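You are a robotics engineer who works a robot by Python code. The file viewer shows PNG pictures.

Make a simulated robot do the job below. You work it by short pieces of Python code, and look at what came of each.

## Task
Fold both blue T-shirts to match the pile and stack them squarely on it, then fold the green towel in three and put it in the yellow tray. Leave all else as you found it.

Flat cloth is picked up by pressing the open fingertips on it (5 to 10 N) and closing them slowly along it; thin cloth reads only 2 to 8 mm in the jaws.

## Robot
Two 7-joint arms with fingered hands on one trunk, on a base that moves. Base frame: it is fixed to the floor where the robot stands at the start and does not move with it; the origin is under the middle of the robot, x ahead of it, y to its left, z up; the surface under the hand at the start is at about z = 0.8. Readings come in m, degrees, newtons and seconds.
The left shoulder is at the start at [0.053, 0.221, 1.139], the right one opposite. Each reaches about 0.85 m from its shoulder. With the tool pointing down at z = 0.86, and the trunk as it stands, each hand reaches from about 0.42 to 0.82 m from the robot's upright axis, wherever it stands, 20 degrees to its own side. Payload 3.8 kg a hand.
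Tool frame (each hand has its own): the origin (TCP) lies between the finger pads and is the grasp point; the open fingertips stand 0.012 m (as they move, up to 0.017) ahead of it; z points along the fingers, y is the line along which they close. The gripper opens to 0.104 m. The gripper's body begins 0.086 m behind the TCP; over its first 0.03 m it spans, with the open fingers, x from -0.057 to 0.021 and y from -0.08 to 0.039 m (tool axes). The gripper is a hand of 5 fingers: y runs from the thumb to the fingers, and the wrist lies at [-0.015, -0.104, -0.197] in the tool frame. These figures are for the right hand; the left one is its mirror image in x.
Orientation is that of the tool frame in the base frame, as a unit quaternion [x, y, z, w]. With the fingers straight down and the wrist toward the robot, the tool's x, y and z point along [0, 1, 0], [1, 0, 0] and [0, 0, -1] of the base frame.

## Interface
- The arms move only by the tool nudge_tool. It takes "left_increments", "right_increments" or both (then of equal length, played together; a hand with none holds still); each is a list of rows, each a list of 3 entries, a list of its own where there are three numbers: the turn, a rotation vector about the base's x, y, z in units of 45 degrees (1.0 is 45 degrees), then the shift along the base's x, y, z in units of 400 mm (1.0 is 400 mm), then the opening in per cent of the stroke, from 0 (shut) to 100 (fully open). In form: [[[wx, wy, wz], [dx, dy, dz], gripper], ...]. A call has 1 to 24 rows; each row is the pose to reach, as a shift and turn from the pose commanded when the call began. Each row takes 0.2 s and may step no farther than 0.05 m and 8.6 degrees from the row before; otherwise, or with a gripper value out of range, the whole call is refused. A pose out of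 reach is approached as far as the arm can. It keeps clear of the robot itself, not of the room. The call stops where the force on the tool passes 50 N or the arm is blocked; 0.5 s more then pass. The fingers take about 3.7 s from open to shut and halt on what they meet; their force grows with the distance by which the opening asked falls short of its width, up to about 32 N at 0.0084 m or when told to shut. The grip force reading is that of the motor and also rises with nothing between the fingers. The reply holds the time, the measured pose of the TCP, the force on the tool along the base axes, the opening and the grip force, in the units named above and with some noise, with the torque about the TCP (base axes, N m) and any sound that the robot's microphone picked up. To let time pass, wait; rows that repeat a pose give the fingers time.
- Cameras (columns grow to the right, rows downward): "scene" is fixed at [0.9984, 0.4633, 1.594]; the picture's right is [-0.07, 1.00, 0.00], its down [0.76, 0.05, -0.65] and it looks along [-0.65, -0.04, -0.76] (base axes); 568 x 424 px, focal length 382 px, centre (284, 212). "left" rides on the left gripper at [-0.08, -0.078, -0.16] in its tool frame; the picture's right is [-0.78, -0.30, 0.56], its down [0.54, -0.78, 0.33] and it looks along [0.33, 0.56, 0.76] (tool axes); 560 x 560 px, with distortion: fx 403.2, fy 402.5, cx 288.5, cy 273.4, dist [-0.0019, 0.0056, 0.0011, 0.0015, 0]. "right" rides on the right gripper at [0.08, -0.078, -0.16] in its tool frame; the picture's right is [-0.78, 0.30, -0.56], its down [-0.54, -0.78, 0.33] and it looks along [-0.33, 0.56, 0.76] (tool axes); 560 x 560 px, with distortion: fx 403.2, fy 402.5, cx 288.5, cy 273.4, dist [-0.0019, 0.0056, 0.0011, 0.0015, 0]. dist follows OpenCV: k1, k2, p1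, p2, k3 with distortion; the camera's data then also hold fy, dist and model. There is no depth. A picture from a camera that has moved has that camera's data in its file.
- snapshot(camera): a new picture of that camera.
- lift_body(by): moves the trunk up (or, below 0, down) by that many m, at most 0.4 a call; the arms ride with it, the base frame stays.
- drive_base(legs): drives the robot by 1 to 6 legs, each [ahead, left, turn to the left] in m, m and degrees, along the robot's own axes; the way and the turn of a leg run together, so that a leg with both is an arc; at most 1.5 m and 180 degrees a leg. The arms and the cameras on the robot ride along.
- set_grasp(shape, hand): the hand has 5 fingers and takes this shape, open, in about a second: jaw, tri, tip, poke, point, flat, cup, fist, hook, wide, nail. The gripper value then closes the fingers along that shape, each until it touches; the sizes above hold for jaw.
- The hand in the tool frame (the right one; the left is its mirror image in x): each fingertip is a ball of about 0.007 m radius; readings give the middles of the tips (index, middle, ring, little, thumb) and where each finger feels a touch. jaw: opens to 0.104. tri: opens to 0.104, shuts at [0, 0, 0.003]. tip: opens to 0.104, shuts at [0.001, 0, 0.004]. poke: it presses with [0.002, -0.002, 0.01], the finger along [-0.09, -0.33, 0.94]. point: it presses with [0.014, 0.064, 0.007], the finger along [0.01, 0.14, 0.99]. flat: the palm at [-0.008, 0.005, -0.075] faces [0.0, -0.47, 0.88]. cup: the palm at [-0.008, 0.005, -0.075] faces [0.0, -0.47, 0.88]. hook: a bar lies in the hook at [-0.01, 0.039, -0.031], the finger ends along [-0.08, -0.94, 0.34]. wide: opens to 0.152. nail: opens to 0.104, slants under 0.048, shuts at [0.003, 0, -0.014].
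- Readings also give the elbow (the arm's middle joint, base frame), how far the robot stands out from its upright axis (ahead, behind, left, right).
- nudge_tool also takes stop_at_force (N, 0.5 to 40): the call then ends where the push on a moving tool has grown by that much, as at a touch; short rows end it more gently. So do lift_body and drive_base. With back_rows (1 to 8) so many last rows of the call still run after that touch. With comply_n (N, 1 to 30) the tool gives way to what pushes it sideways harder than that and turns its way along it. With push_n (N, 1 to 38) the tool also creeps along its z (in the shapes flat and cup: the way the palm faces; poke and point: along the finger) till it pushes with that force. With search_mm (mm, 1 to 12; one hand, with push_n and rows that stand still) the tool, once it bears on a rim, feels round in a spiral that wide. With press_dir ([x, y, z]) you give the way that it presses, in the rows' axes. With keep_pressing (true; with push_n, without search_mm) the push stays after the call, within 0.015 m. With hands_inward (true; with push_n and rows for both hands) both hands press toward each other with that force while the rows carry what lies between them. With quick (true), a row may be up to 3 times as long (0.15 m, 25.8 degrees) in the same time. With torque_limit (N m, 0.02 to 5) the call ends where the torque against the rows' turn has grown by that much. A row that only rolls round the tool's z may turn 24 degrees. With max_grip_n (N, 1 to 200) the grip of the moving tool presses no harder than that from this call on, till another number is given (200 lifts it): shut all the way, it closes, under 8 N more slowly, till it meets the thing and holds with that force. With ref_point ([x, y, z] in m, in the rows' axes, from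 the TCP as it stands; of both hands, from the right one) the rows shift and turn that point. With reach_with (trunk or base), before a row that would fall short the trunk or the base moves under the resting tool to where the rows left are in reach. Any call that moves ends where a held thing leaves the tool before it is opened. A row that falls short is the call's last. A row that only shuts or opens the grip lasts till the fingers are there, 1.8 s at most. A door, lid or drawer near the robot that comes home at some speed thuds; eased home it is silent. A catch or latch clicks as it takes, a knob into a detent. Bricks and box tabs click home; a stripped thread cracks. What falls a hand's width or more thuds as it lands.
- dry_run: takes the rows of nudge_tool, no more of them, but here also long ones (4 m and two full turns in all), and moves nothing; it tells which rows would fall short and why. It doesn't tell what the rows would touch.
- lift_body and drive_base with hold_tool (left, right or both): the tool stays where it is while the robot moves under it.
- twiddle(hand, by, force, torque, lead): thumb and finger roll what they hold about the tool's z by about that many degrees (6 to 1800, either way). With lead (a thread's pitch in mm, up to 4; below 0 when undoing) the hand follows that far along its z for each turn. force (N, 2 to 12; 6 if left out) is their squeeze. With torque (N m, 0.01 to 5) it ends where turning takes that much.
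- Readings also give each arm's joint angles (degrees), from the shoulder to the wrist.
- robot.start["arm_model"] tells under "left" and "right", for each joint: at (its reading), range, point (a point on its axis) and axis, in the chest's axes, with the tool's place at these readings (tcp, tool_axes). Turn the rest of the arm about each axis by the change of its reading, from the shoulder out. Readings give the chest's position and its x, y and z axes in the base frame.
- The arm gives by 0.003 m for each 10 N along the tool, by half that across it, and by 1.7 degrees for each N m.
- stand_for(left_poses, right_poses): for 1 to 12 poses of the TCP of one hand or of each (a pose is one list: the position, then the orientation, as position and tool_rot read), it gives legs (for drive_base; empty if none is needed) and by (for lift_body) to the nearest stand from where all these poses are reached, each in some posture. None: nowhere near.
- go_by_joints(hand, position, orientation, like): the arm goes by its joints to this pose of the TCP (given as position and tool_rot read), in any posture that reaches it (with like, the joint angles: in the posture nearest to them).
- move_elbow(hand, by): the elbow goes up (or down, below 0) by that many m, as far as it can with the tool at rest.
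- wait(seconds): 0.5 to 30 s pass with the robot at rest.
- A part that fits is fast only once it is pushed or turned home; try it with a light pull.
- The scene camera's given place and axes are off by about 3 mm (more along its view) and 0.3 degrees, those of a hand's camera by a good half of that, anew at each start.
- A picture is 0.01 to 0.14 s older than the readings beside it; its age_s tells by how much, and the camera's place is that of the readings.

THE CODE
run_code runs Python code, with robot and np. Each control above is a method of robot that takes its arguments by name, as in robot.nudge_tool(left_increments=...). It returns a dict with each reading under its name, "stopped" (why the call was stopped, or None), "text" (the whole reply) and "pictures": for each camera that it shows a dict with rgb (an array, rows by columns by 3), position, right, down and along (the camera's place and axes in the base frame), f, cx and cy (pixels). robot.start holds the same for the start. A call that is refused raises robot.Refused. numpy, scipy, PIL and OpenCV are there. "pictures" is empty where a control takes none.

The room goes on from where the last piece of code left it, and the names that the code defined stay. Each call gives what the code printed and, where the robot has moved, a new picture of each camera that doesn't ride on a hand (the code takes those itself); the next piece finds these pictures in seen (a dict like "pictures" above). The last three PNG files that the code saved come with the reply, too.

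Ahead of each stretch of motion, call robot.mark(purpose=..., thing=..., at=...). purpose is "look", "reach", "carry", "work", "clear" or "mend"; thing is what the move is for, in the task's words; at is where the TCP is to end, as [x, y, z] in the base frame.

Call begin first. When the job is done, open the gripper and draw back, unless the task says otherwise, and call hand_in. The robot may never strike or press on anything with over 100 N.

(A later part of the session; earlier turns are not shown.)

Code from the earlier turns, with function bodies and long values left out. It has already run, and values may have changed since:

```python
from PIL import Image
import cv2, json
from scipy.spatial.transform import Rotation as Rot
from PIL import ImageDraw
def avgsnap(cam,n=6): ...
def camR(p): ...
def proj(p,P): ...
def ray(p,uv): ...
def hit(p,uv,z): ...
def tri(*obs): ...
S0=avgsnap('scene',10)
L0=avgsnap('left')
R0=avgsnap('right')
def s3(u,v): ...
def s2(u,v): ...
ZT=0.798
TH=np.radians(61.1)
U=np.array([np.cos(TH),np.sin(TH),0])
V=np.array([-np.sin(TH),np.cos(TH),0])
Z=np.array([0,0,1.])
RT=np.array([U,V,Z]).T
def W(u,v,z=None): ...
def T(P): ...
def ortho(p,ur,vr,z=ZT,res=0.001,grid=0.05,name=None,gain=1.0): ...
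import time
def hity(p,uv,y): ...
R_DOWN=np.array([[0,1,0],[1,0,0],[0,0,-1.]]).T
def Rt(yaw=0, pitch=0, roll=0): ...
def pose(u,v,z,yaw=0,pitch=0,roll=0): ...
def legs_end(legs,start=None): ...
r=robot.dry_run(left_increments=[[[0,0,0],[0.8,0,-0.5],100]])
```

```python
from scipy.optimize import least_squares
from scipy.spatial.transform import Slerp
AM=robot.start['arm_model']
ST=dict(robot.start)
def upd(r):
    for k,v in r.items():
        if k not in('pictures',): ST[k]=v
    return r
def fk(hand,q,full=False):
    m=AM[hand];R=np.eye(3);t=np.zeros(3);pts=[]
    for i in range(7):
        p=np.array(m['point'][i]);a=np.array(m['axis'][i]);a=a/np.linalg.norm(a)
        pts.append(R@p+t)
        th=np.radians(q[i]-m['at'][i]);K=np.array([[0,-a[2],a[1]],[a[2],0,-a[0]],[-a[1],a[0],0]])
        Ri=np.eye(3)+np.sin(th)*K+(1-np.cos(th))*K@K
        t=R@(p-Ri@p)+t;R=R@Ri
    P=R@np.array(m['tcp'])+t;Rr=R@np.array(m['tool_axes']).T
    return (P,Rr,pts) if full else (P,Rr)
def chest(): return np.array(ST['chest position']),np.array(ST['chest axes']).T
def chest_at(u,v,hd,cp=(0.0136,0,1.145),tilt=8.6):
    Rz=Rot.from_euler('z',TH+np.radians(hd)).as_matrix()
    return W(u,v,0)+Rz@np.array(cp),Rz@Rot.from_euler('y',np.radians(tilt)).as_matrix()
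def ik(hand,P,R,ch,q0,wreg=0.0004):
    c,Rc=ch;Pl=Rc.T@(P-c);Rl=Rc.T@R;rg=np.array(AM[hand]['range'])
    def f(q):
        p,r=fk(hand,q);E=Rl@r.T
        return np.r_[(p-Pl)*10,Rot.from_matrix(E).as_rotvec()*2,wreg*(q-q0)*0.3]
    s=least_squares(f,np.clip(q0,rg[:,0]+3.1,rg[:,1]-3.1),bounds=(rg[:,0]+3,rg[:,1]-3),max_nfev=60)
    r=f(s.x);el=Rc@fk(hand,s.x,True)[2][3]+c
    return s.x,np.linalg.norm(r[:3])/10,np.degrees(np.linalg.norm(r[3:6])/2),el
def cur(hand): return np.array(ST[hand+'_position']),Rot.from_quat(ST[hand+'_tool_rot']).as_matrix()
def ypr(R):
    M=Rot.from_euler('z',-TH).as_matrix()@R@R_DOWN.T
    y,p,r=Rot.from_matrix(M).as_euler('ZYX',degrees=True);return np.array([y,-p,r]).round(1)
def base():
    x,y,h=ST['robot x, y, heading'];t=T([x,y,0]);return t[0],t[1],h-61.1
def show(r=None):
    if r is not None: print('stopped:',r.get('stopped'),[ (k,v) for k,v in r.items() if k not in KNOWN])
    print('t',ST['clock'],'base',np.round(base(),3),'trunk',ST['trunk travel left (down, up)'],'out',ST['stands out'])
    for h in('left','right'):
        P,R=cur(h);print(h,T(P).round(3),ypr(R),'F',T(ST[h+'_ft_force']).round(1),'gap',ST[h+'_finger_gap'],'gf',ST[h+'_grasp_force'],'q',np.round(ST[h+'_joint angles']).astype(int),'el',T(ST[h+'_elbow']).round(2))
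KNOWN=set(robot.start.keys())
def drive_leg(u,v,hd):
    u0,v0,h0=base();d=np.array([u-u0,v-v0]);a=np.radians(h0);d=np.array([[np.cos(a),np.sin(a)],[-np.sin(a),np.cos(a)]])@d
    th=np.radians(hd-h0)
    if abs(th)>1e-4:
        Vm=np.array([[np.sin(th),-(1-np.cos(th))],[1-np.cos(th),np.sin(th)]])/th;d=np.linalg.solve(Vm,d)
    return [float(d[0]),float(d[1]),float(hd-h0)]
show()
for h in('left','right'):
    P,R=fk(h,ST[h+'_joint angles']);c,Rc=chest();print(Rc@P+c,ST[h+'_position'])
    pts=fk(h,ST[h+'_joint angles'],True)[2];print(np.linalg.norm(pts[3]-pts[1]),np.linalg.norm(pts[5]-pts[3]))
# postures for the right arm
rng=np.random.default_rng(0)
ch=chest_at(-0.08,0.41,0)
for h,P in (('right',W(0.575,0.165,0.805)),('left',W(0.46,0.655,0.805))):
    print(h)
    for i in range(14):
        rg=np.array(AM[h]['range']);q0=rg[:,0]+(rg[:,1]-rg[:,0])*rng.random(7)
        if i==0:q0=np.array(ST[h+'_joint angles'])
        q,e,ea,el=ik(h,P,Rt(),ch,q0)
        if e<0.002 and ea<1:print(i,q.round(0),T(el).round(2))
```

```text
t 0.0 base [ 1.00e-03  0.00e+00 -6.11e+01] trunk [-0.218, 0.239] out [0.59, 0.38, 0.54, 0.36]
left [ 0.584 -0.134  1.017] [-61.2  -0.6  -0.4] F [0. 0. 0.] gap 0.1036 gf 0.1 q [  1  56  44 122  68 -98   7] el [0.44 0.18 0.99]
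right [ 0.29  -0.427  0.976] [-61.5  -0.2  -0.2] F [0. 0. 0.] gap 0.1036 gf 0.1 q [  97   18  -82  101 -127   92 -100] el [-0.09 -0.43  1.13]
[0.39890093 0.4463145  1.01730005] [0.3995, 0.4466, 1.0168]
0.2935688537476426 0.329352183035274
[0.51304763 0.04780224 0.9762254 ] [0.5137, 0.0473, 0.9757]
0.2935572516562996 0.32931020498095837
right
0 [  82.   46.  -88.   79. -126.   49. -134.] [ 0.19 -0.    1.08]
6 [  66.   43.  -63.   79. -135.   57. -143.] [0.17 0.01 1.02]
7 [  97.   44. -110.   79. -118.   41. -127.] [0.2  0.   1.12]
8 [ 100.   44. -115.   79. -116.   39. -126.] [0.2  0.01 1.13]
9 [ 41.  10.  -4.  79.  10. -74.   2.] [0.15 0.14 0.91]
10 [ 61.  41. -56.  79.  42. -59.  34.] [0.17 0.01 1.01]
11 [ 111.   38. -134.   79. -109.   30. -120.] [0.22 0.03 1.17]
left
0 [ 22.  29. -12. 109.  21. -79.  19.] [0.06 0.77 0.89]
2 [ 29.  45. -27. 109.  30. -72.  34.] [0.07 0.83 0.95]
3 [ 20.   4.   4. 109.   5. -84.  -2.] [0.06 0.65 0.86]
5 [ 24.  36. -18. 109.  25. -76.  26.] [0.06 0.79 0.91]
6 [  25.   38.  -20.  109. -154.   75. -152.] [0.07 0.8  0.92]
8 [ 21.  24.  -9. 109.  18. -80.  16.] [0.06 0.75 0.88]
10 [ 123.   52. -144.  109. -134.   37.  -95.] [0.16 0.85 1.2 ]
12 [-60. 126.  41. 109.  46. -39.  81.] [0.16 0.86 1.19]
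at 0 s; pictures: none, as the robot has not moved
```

```python
from scipy.interpolate import PchipInterpolator
def mark(purpose,thing,at): robot.mark(purpose=purpose,thing=thing,at=[round(float(x),3) for x in W(*at[:3])])
OPEN={'left':100.,'right':100.}
def state(h):
    P,R=cur(h);return np.r_[T(P),ypr(R),OPEN[h]]
def plan(L=None,R=None,step=0.04,astep=7.5,nmin=1,ease=True):
    # waypoints (u,v,z,yaw,pitch,roll,open) per hand, equal counts; smooth path through them
    wp={h:np.array([state(h)]+[list(x) for x in w],float) for h,w in(('left',L),('right',R)) if w is not None}
    def seg(a): 
        dr=[np.degrees(Rot.from_matrix(Rt(*a[i+1,3:6])@Rt(*a[i,3:6]).T).magnitude()) for i in range(len(a)-1)]
        return np.maximum(np.linalg.norm(np.diff(a[:,:3],axis=0),axis=1)/step,np.array(dr)/astep)
    d=np.maximum(np.max([seg(a) for a in wp.values()],0),1e-3);s=np.r_[0,np.cumsum(d)]
    f={h:PchipInterpolator(s,a,axis=0) for h,a in wp.items()}
    ss=np.linspace(0,s[-1],400);dd=np.maximum(np.max([seg(g(ss)) for g in f.values()],0),1e-6);c=np.r_[0,np.cumsum(dd)]
    n=max(nmin,int(np.ceil(c[-1]+(1 if ease and c[-1]>2 else 0))))
    w=np.ones(n)
    if ease and n>3: w[0]=w[-1]=0.5
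    t=np.cumsum(w)/w.sum()*c[-1]
    return {h:g(np.interp(t,c,ss)) for h,g in f.items()}
def torows(h,arr):
    P0,R0=cur(h);out=[]
    for a in arr:
        rv=Rot.from_matrix(Rt(*a[3:6])@R0.T).as_rotvec(degrees=True)/45
        out.append([[float(x) for x in rv],[float(x) for x in (W(*a[:3])-P0)/0.4],float(np.clip(a[6],0,100))])
    return out
def dry(pl):
    n=len(next(iter(pl.values())));idx=np.unique(np.linspace(0,n-1,min(n,24)).round().astype(int))
    r=robot.dry_run(**{h+'_increments':torows(h,a[idx]) for h,a in pl.items()})
    msg=[(k,v) for k,v in r.items() if 'short' in k or 'reach' in k]
    return msg or r['text'][:150]
def run(pl,verbose=True,**kw):
    n=len(next(iter(pl.values())));k=int(np.ceil(n/24));m=int(np.ceil(n/k))
    for i in range(0,n,m):
        r=upd(robot.nudge_tool(**{h+'_increments':torows(h,a[i:i+m]) for h,a in pl.items()},**kw))
        for h,a in pl.items(): OPEN[h]=float(a[i:i+m][-1][6])
        if r['stopped']: break
    if verbose: show(r)
    return r
def ikpath(h,arr,ch=None,q=None,every=1,pr=True):
    ch=ch or chest();q=np.array(ST[h+'_joint angles'] if q is None else q,float);out=[]
    for a in arr[::every]:
        q,e,ea,el=ik(h,W(*a[:3]),Rt(*a[3:6]),ch,q)
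        if pr:print(h,np.round(a[:6],2),'err %.3f %.1f'%(e,ea),q.round().astype(int),T(el).round(2))
        out.append((q,e,ea))
    return out
ch=chest_at(-0.07,0.41,0)
ikpath('left',[(0.47,0.66,0.81,0,0,0),(0.29,0.66,0.83,0,0,0),(0.48,0.66,1.0,0,0,0),(0.67,0.66,0.82,0,0,0)],ch)
ikpath('right',[(0.59,0.17,0.81,0,0,0),(0.41,0.17,0.83,0,0,0),(0.48,0.17,0.9,0,0,0),(0.56,0.17,0.82,0,0,0)],ch)
leg=drive_leg(-0.07,0.41,0);print(leg)
mark('reach','flat blue T-shirt',(0.44,0.46,0.976))
r=upd(robot.drive_base(legs=[leg]));show(r)
S=avgsnap('scene');ortho(S,(0.3,1.25),(-0.3,1.0),name='map.png',gain=1.2)
```

```text
left [0.47 0.66 0.81 0.   0.   0.  ] err 0.000 0.0 [ 22  29 -11 110  22 -79  19] [0.07 0.77 0.9 ]
left [0.29 0.66 0.83 0.   0.   0.  ] err 0.019 4.2 [ -6   2  12 141  11 -95  -6] [-0.06  0.65  0.85]
left [0.48 0.66 1.   0.   0.   0.  ] err 0.000 0.0 [  46   11    1  111   12 -112    3] [0.18 0.69 0.93]
left [0.67 0.66 0.82 0.   0.   0.  ] err 0.000 0.0 [ 63   6  -4  44   8 -62  -2] [0.24 0.66 1.  ]
right [0.59 0.17 0.81 0.   0.   0.  ] err 0.000 0.0 [  82   45  -87   78 -125   49 -135] [0.2  0.   1.08]
right [0.41 0.17 0.83 0.   0.   0.  ] err 0.000 0.0 [  78   73  -89  124 -139   59 -114] [ 0.09 -0.08  1.1 ]
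right [0.48 0.17 0.9  0.   0.   0.  ] err 0.000 0.0 [  87   65  -83  112 -125   64 -126] [ 0.13 -0.06  1.11]
right [0.56 0.17 0.82 0.   0.   0.  ] err 0.000 0.0 [  81   51  -86   88 -128   53 -131] [ 0.18 -0.02  1.08]
[-0.2824392448923514, 0.33268275727296254, 61.1]
stopped: None []
t 3.6 base [-0.065  0.421 -1.9  ] trunk [-0.218, 0.239] out [0.59, 0.38, 0.54, 0.34]
left [0.349 0.854 1.017] [-2.1 -0.6 -0.4] F [-0.  -0.1 -0.3] gap 0.1036 gf 0.1 q [  1  56  44 122  68 -98   7] el [0.01 0.89 0.99]
right [0.449 0.451 0.975] [-2.4 -0.4 -0.2] F [0.1 0.  0. ] gap 0.1036 gf 0.2 q [  97   18  -82  101 -127   92 -100] el [0.26 0.13 1.13]
at 4 s; pictures: scene, map.png
```

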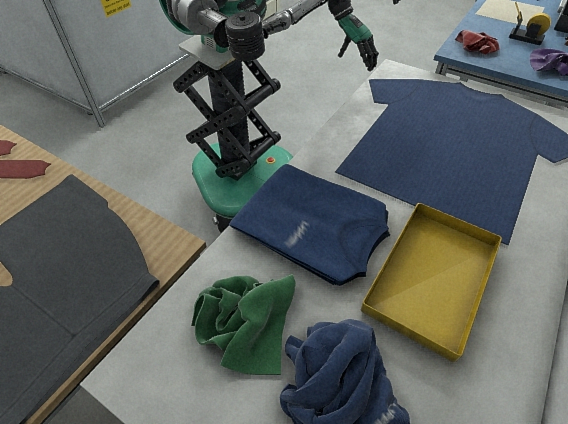

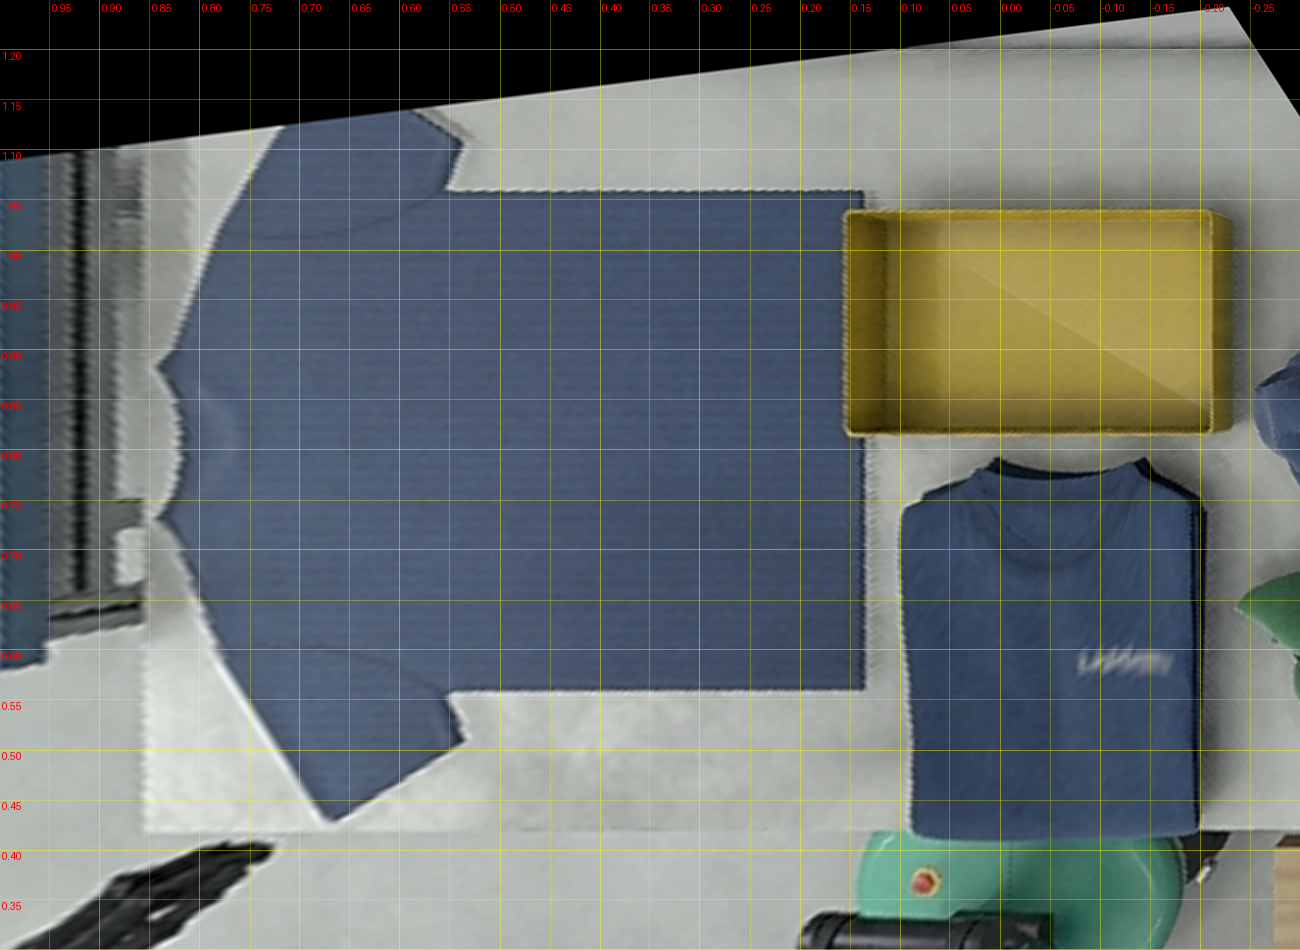

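```python
S1=S;L1=avgsnap('left');R1=avgsnap('right')
def both(L,R,name='hands.png',k=1.5):
    im=np.concatenate([L['rgb'],R['rgb']],1);im=(255*(im/255.)**(1/1.3)).astype(np.uint8)
    Image.fromarray(im).resize((int(im.shape[1]*k),int(im.shape[0]*k)),Image.LANCZOS).save(name)
both(L1,R1)
ortho(S1,(0.38,0.86),(-0.28,0.16),z=0.822,res=0.0005,name='pile.png',gain=1.6)
ortho(R1,(0.38,1.25),(-0.4,0.7),res=0.001,name='mapR.png',gain=1.3)
```

```text
at 4 s; pictures: hands.png, pile.png, mapR.png
```

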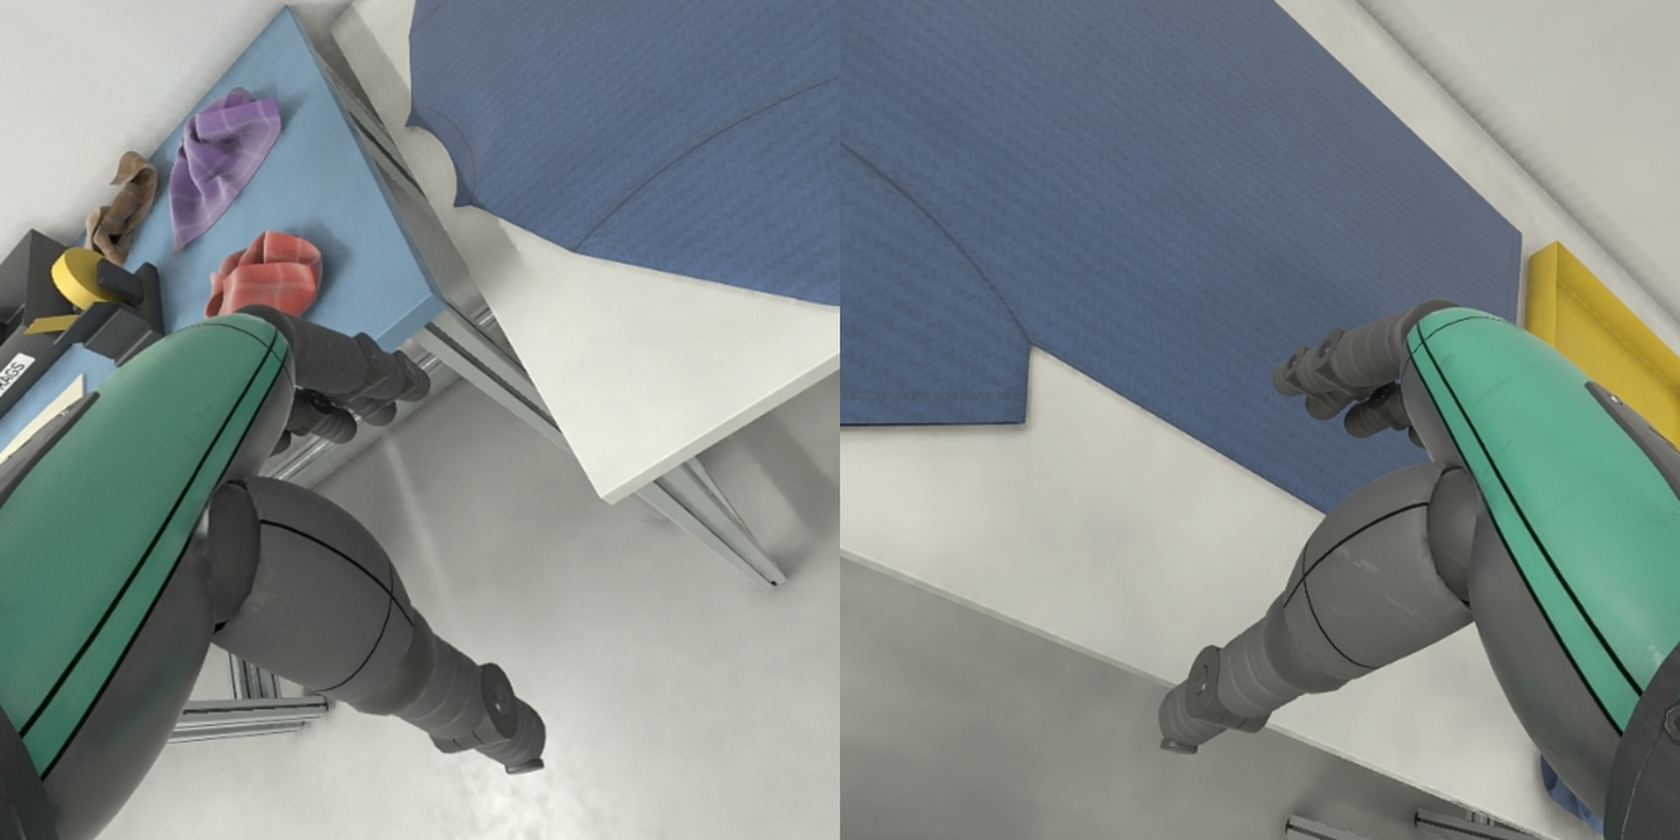

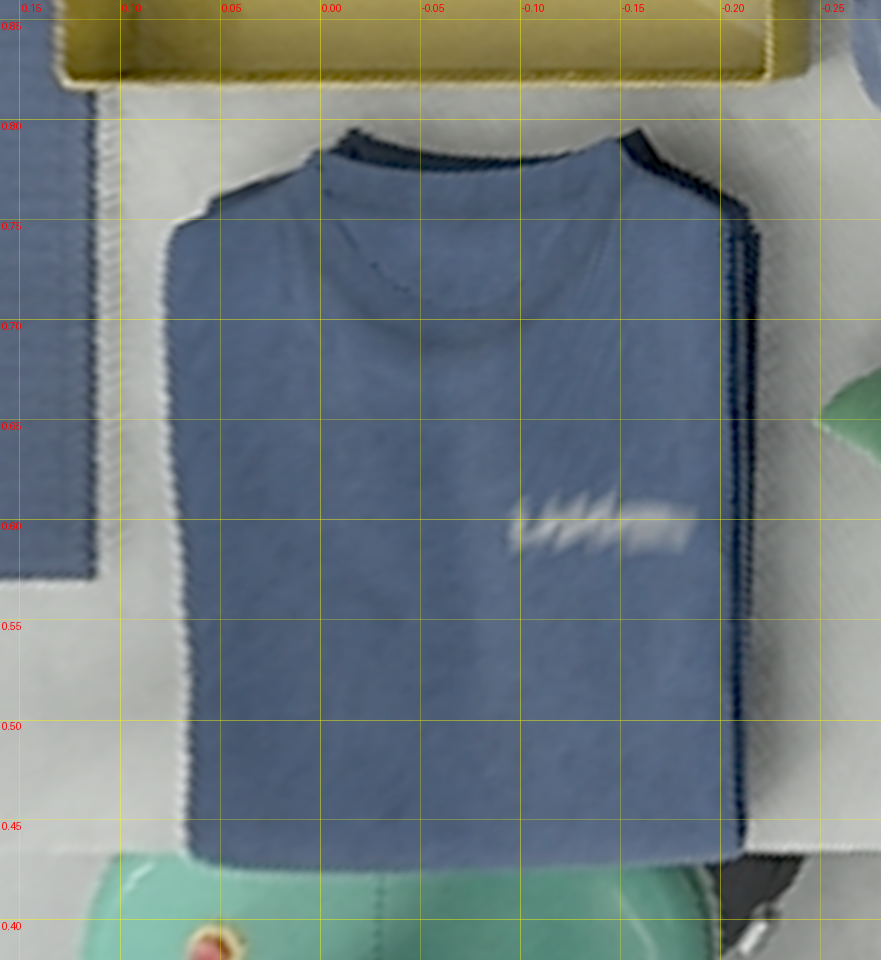

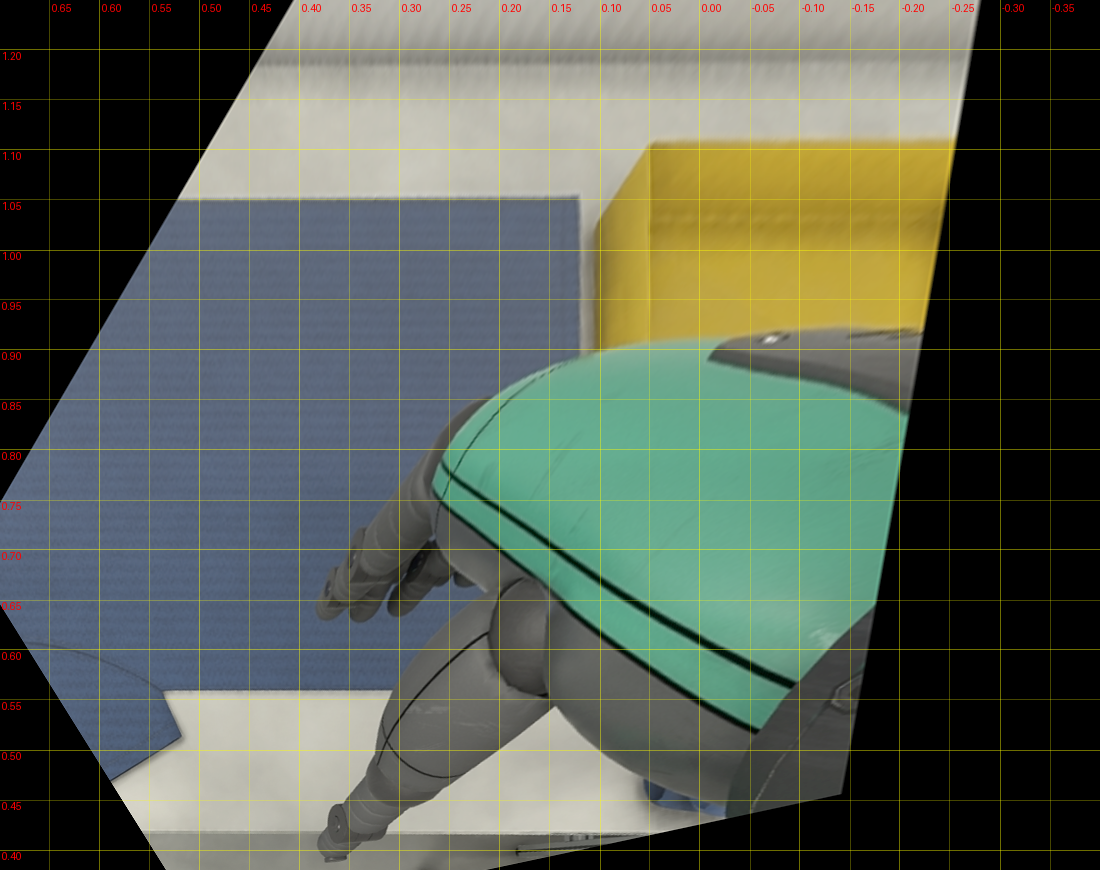

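```python
def s15(u,v): return ((u+.5)/1.5-.5,(v+.5)/1.5-.5)
C=[('underarm',s3(1165,313),R1,s15(1032-840,344)),('slv',s3(1122,309),R1,s15(1026-840,423)),('hemfar',s3(1525,735),R1,s15(1522-840,233)),
('neckN',s3(1381,247),L1,s15(453,206)),('neckF',s3(1504,283),L1,s15(405,125)),('tabL',s3(1161,177),L1,s15(601,493)),
('tabR',s3(241,1153),R0,s2(553,342)),('towel',s3(842,1123),L0,s2(616,296)),('shoulder',s3(1260,238),L1,s15(575,252))]
for n,a,p,b in C:
    X,e=tri((S1,a),(p,b));print(n,T(X).round(3),np.round(e[0],4),T(hit(S1,a,0.802)).round(3),T(hit(p,b,0.802)).round(3))
```

```text
underarm [0.559 0.539 0.805] 0.0029 [0.559 0.548 0.802] [0.558 0.538 0.802]
slv [0.513 0.519 0.806] 0.0019 [0.512 0.527 0.802] [0.513 0.518 0.802]
hemfar [1.054 0.126 0.804] 0.0056 [1.059 0.134 0.802] [1.047 0.126 0.802]
neckN [0.731 0.833 0.798] 0.0049 [0.733 0.835 0.802] [0.719 0.83  0.802]
neckF [0.883 0.831 0.799] 0.005 [0.885 0.835 0.802] [0.869 0.828 0.802]
tabL [0.42  0.849 0.798] 0.0065 [0.426 0.849 0.802] [0.412 0.845 0.802]
tabR [ 0.421 -0.677  0.797] 0.0024 [ 0.426 -0.675  0.802] [ 0.418 -0.674  0.802]
towel [ 0.745 -0.445  0.799] 0.0014 [ 0.747 -0.445  0.802] [ 0.742 -0.443  0.802]
shoulder [0.593 0.771 0.799] 0.0038 [0.596 0.771 0.802] [0.586 0.769 0.802]
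at 4 s; pictures: none, as the robot has not moved
```

```python
ZT=0.80
pl=plan(L=[(0.475,0.655,0.87,0,0,0,42)],R=[(0.597,0.165,0.87,0,0,0,42)])
print(len(pl['left']),dry(pl))
mark('reach','flat blue T-shirt',(0.475,0.655,0.87))
r=run(pl)
print(ST['left_fingertips'],ST['right_fingertips'])
def tips(h):
    P,R=cur(h);return T(np.array(ST[h+'_fingertips'])@R.T+P)
def local(h,p=None,r=0.13,z=None,res=0.0004,c=None):
    p=p or avgsnap(h,3);c=T(cur(h)[0]) if c is None else c;ur=(c[0]-r,c[0]+r);vr=(c[1]-r,c[1]+r)
    I=ortho(p,ur,vr,z=z or ZT+0.002,res=res,grid=0.02,gain=1.3);d=ImageDraw.Draw(I)
    for t in tips(h):
        x=(vr[1]-t[1])/res;y=(ur[1]-t[0])/res;d.ellipse([x-6,y-6,x+6,y+6],outline=(255,0,255),width=2)
    return I
def locals2(name='local.png',**k):
    a=local('left',**k);b=local('right',**k);I=Image.new('RGB',(a.width+b.width+10,a.height));I.paste(a,(0,0));I.paste(b,(a.width+10,0));I.save(name)
locals2()
L=avgsnap('left',3);R=avgsnap('right',3);both(L,R)
```

```text
10 [('every row is in reach', '')]
stopped: None [("left joints allow a turn about the tool's z of", [200.0, -50.0]), ("right joints allow a turn about the tool's z of", [90.0, -20.0])]
t 6.1 base [-0.065  0.421 -1.9  ] trunk [-0.218, 0.239] out [0.74, 0.38, 0.51, 0.47]
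left [0.474 0.655 0.87 ] [-0.2  0.1  0.1] F [-0.1 -0.2 -0.2] gap 0.0634 gf 0.1 q [ 33  47 -23 115  34 -82  36] el [0.11 0.84 0.96]
right [0.596 0.165 0.871] [-0.2  0.  -0.1] F [-0.2  0.2  0.1] gap 0.0634 gf 0.1 q [  87   45  -84   78 -120   55 -141] el [0.2  0.01 1.1 ]
[[-0.0065, 0.0258, 0.0044], [0.0107, 0.0291, 0.0039], [0.0275, 0.03, 0.0003], [0.0419, 0.0303, -0.0118], [0.0005, -0.0425, 0.0047]] [[0.0054, 0.0252, 0.0037], [-0.0109, 0.0289, 0.0044], [-0.0263, 0.0294, -0.0004], [-0.043, 0.0301, -0.0126], [0.0004, -0.0425, 0.0044]]
at 6 s; pictures: scene, local.png, hands.png
```

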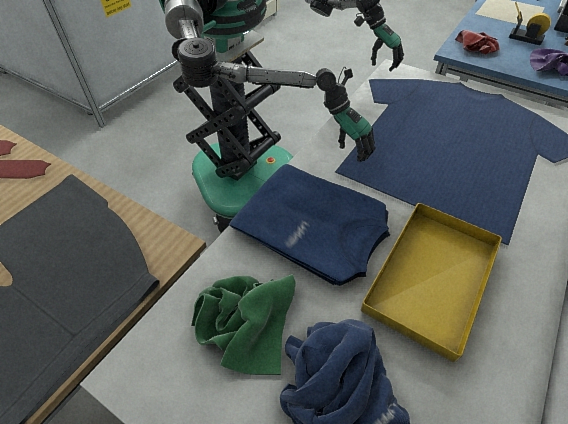

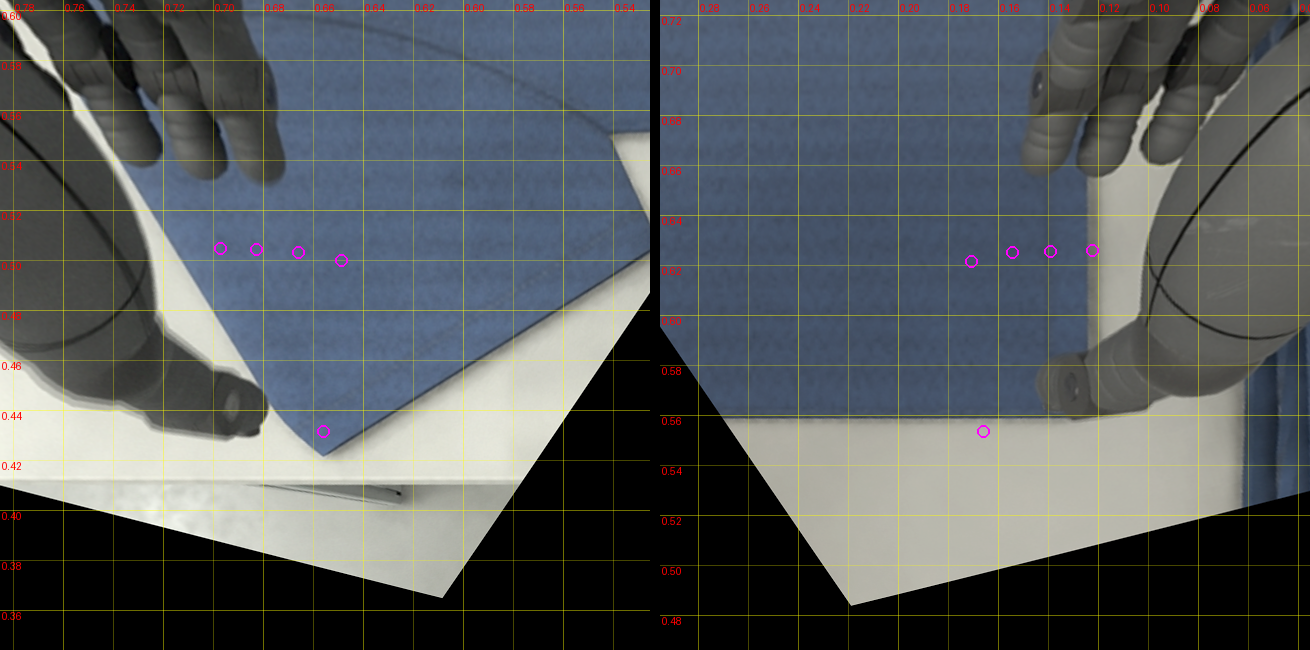

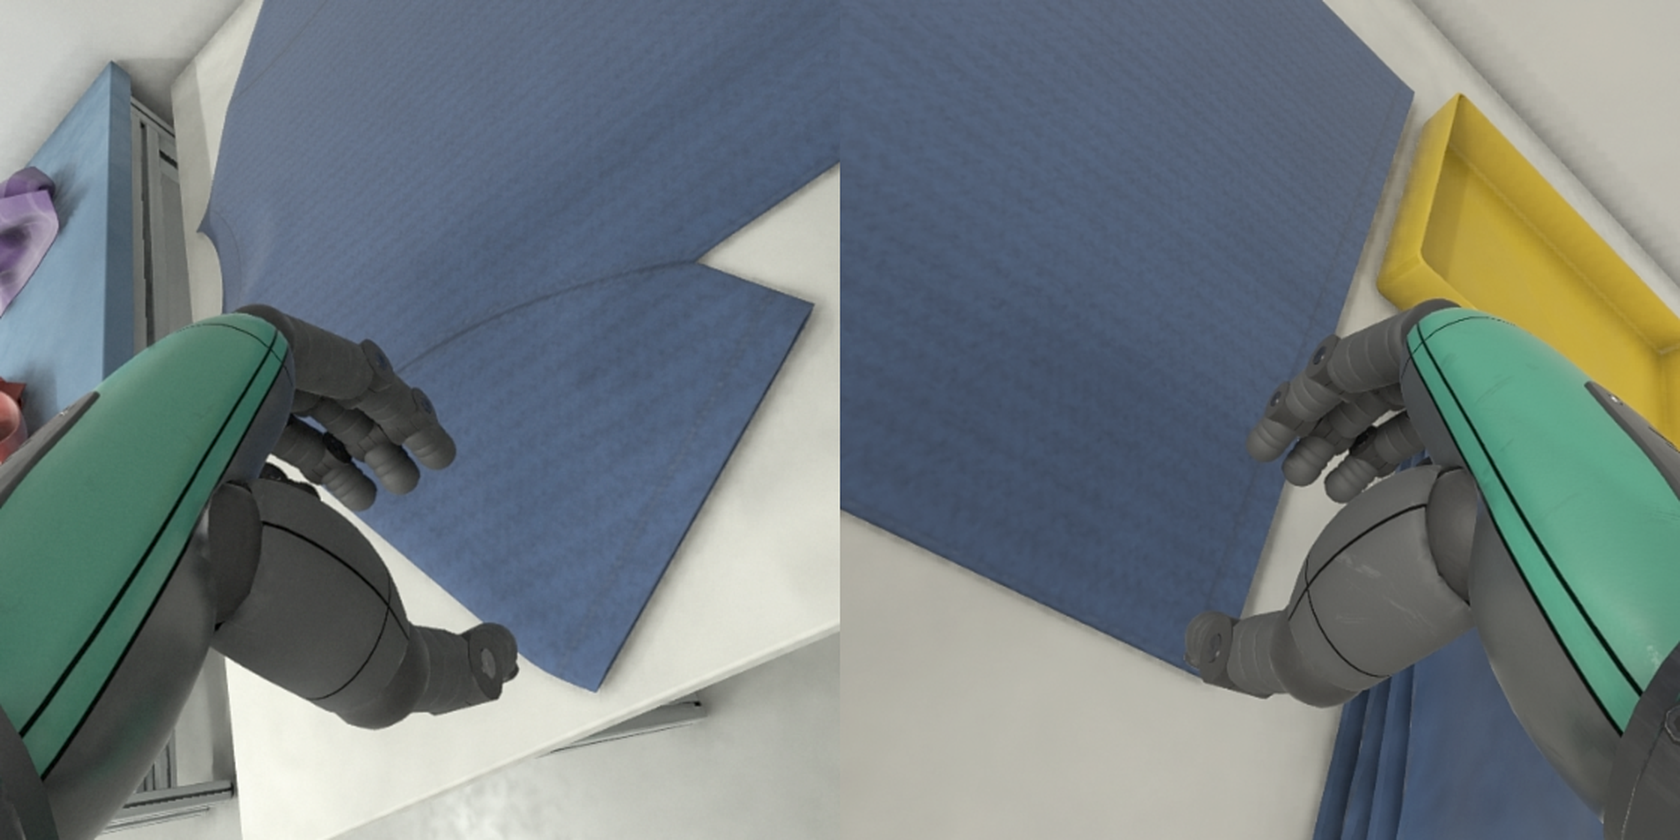

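```python
def still(hs,ops):
    return {h+'_increments':[[[0,0,0],[0,0,0],float(o)] for o in ops] for h in hs}
mark('reach','flat blue T-shirt',(0.466,0.655,0.814))
pl=plan(L=[(0.466,0.655,0.823,0,0,0,42)],R=[(0.599,0.16,0.823,0,0,0,42)],step=0.02)
r=run(pl)
r=upd(robot.nudge_tool(**still(['left','right'],[42]*5),push_n=7));show(r)
print(tips('left').round(3),tips('right').round(3))
L=avgsnap('left',2);R=avgsnap('right',2);both(L,R)
```

```text
stopped: None [("left joints allow a turn about the tool's z of", [200.0, -60.0]), ("right joints allow a turn about the tool's z of", [90.0, -10.0])]
t 7.9 base [-0.065  0.421 -1.9  ] trunk [-0.218, 0.239] out [0.74, 0.38, 0.51, 0.47]
left [0.466 0.654 0.823] [-0.2  0.1  0.1] F [-0.  -0.1  0.1] gap 0.0444 gf 0.0 q [ 26  47 -24 114  30 -75  37] el [0.09 0.84 0.95]
right [0.599 0.159 0.822] [-0.2  0.1 -0.2] F [-0.1  0.   0.3] gap 0.044 gf 0.1 q [  82   43  -85   74 -122   50 -141] el [0.2  0.01 1.08]
stopped: None [('left_mean force', [0.32, 0.07, 0.5]), ('right_mean force', [-0.04, 0.2, 0.53]), ("left joints allow a turn about the tool's z of", [200.0, -110.0]), ("right joints allow a turn about the tool's z of", [90.0, -10.0])]
t 9.5 base [-0.065  0.421 -1.9  ] trunk [-0.218, 0.239] out [0.74, 0.38, 0.51, 0.46]
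left [0.467 0.655 0.809] [ 0.2 -0.2 -0.1] F [0.1 0.  2.3] gap 0.0444 gf 0.1 q [ 26  47 -24 113  29 -74  37] el [0.09 0.84 0.95]
right [0.598 0.16  0.809] [-0.2  0.1 -0.1] F [0.4 0.5 2. ] gap 0.0442 gf 0.1 q [  81   42  -85   73 -123   48 -140] el [0.2  0.02 1.07]
[[0.495 0.649 0.805]
 [0.496 0.666 0.805]
 [0.496 0.683 0.809]
 [0.497 0.697 0.821]
 [0.436 0.656 0.807]] [[0.627 0.165 0.805]
 [0.627 0.149 0.805]
 [0.628 0.133 0.81 ]
 [0.628 0.117 0.822]
 [0.568 0.16  0.806]]
at 9 s; pictures: scene, hands.png
```

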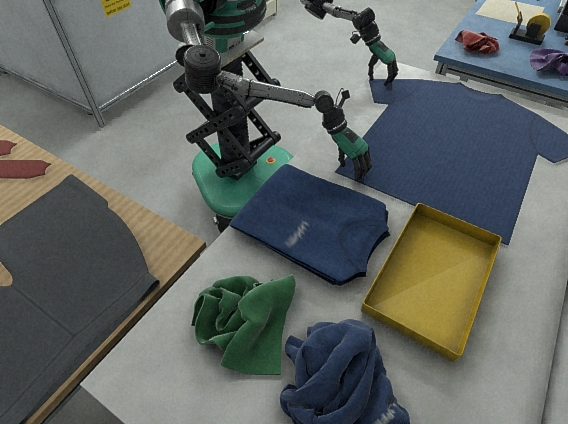

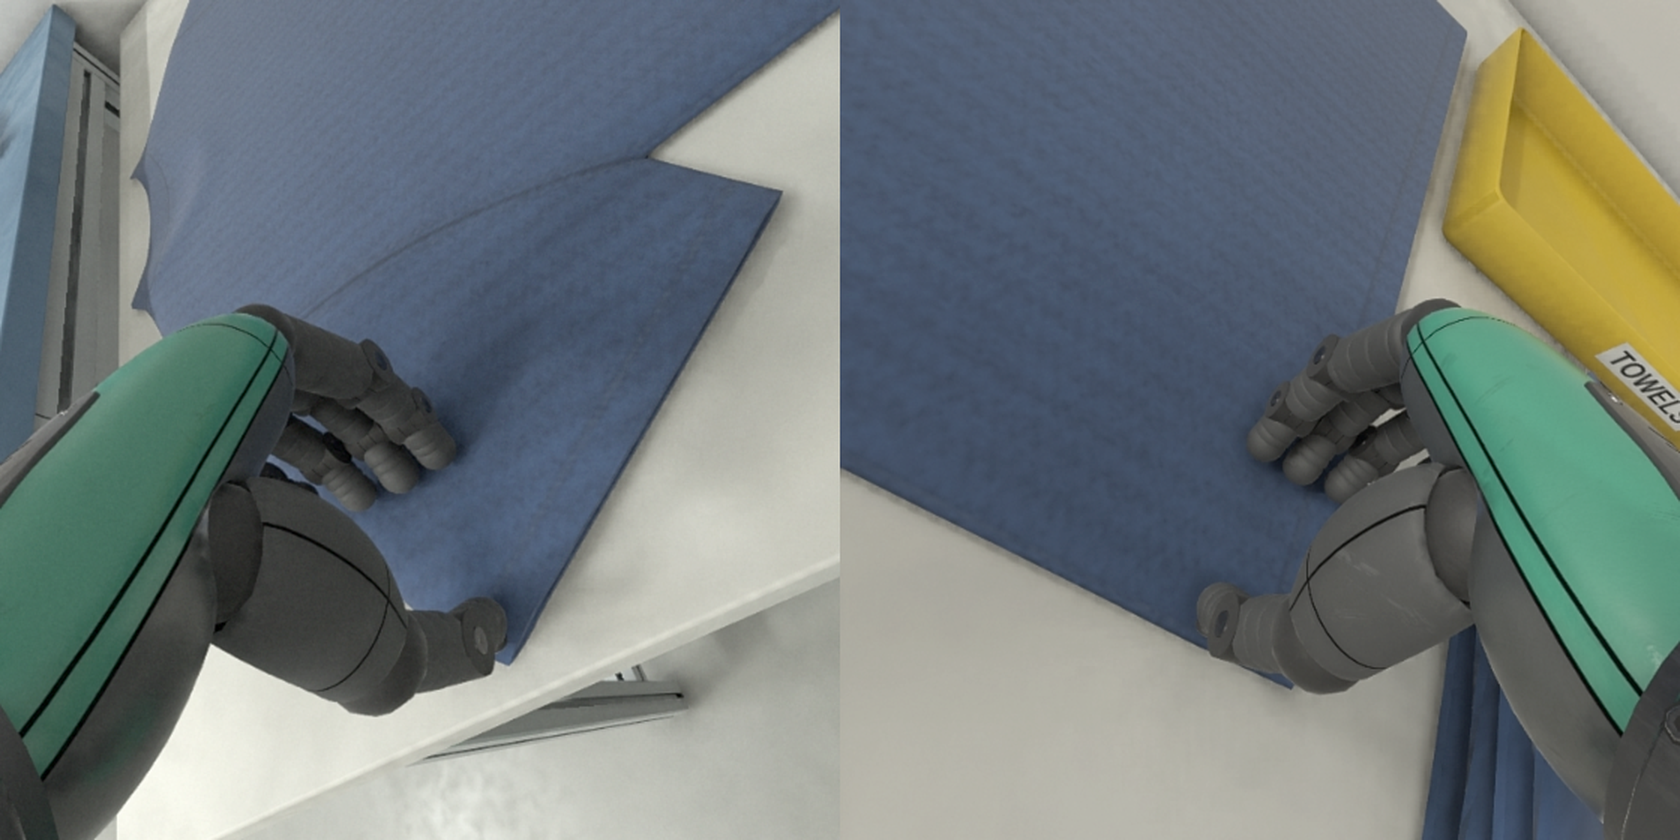

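```python
mark('work','flat blue T-shirt',(0.466,0.655,0.808))
r=upd(robot.nudge_tool(**still(['left','right'],[42,42,42,35,28,21,14,7,0,0]),push_n=7));OPEN.update(left=0,right=0);show(r)
print(tips('left').round(3),tips('right').round(3))
L=avgsnap('left',2);R=avgsnap('right',2);both(L,R)
```

```text
stopped: None [('left_mean force', [0.3, 0.11, 6.01]), ('right_mean force', [-0.09, 0.41, 5.89]), ("left joints allow a turn about the tool's z of", [200.0, -70.0]), ("right joints allow a turn about the tool's z of", [90.0, -10.0])]
t 12.8 base [-0.065  0.421 -1.9  ] trunk [-0.218, 0.239] out [0.73, 0.38, 0.51, 0.46]
left [0.466 0.655 0.808] [ 0.1  0.5 -0.1] F [-0.   1.3  6.8] gap 0.0088 gf 31.8 q [ 25  47 -24 113  29 -73  37] el [0.09 0.84 0.95]
right [0.599 0.158 0.808] [0.3 0.5 0.3] F [ 0.2 -1.2  8. ] gap 0.0079 gf 31.9 q [  81   42  -85   72 -123   47 -141] el [0.2  0.02 1.07]
[[0.478 0.646 0.804]
 [0.476 0.665 0.806]
 [0.475 0.682 0.808]
 [0.477 0.697 0.82 ]
 [0.468 0.655 0.81 ]] [[0.61  0.169 0.805]
 [0.61  0.147 0.805]
 [0.608 0.132 0.808]
 [0.611 0.115 0.82 ]
 [0.6   0.16  0.808]]
at 13 s; pictures: scene, hands.png
```

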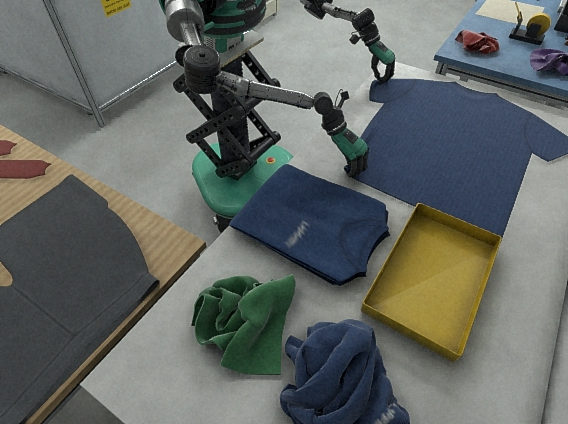

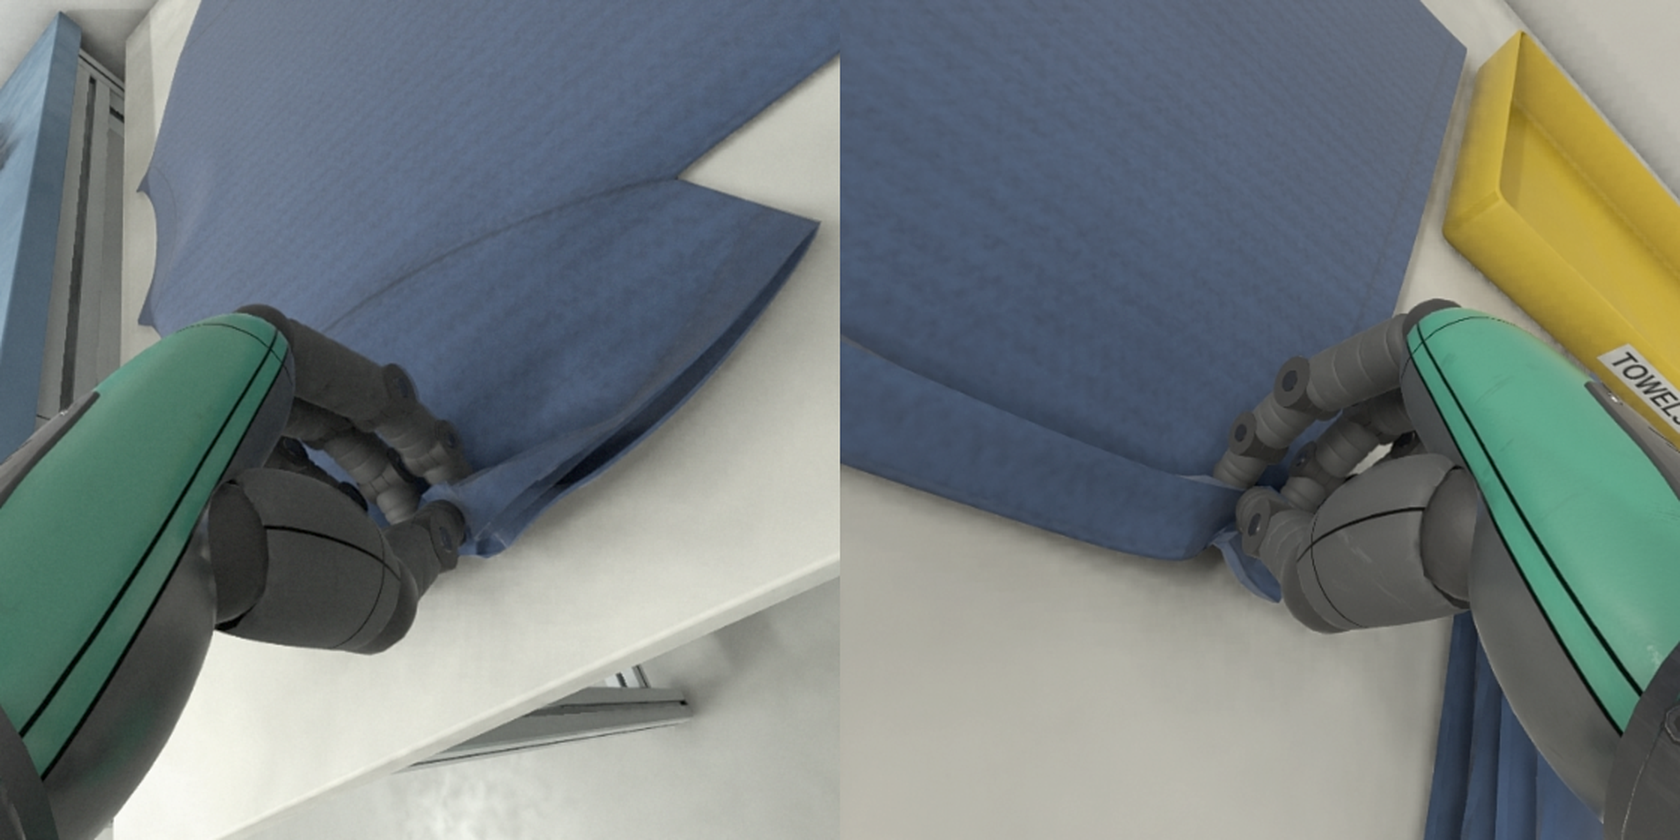

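```python
pl=plan(L=[(0.44,0.655,0.822,0,0,0,0),(0.315,0.655,0.83,0,0,0,0)],R=[(0.573,0.16,0.82,0,0,0,0),(0.448,0.16,0.824,0,0,0,0)],step=0.02)
print(len(pl['left']),dry(pl))
mark('work','flat blue T-shirt',(0.315,0.655,0.83))
r=run(pl)
def look(hands=True,z=None,ur=(0.25,1.2),vr=(-0.3,0.95)):
    global S,L,R
    S=avgsnap('scene',4);ortho(S,ur,vr,z=z or 0.803,name='map.png',gain=1.4)
    if hands:
        L=avgsnap('left',2);R=avgsnap('right',2);both(L,R)
look()
```

```text
9 [('left hand would fall short', 'row 9 (row 9: joint 4 at its end (1 is at the shoulder); short by 0.003 m and 0.0 degrees; the last pose is in reach with the trunk moved by 0.05 m; with reach_with the robot looks for a place from which the rows are in reach)')]
stopped: None [('left hand out of reach, approached as far as the arm can', 'row 9 (row 9: joint 4 at its end (1 is at the shoulder); short by 0.003 m and 0.0 degrees)'), ("left joints allow a turn about the tool's z of", [240.0, 0.0]), ("right joints allow a turn about the tool's z of", [320.0, -30.0])]
t 15.4 base [-0.065  0.421 -1.9  ] trunk [-0.218, 0.239] out [0.58, 0.38, 0.56, 0.55]
left [0.319 0.655 0.826] [-0.3 -0.7  0. ] F [ 0.2 -0.5  0. ] gap 0.0033 gf 32.5 q [-12  66  -2 144  28 -72  54] el [-0.01  0.91  1.01]
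right [0.448 0.161 0.819] [-0.2 -0.6 -0. ] F [0.1 0.2 0. ] gap 0.0033 gf 32.3 q [  77   67  -86  114 -136   56 -121] el [ 0.1  -0.06  1.09]
at 16 s; pictures: scene, map.png, hands.png
```

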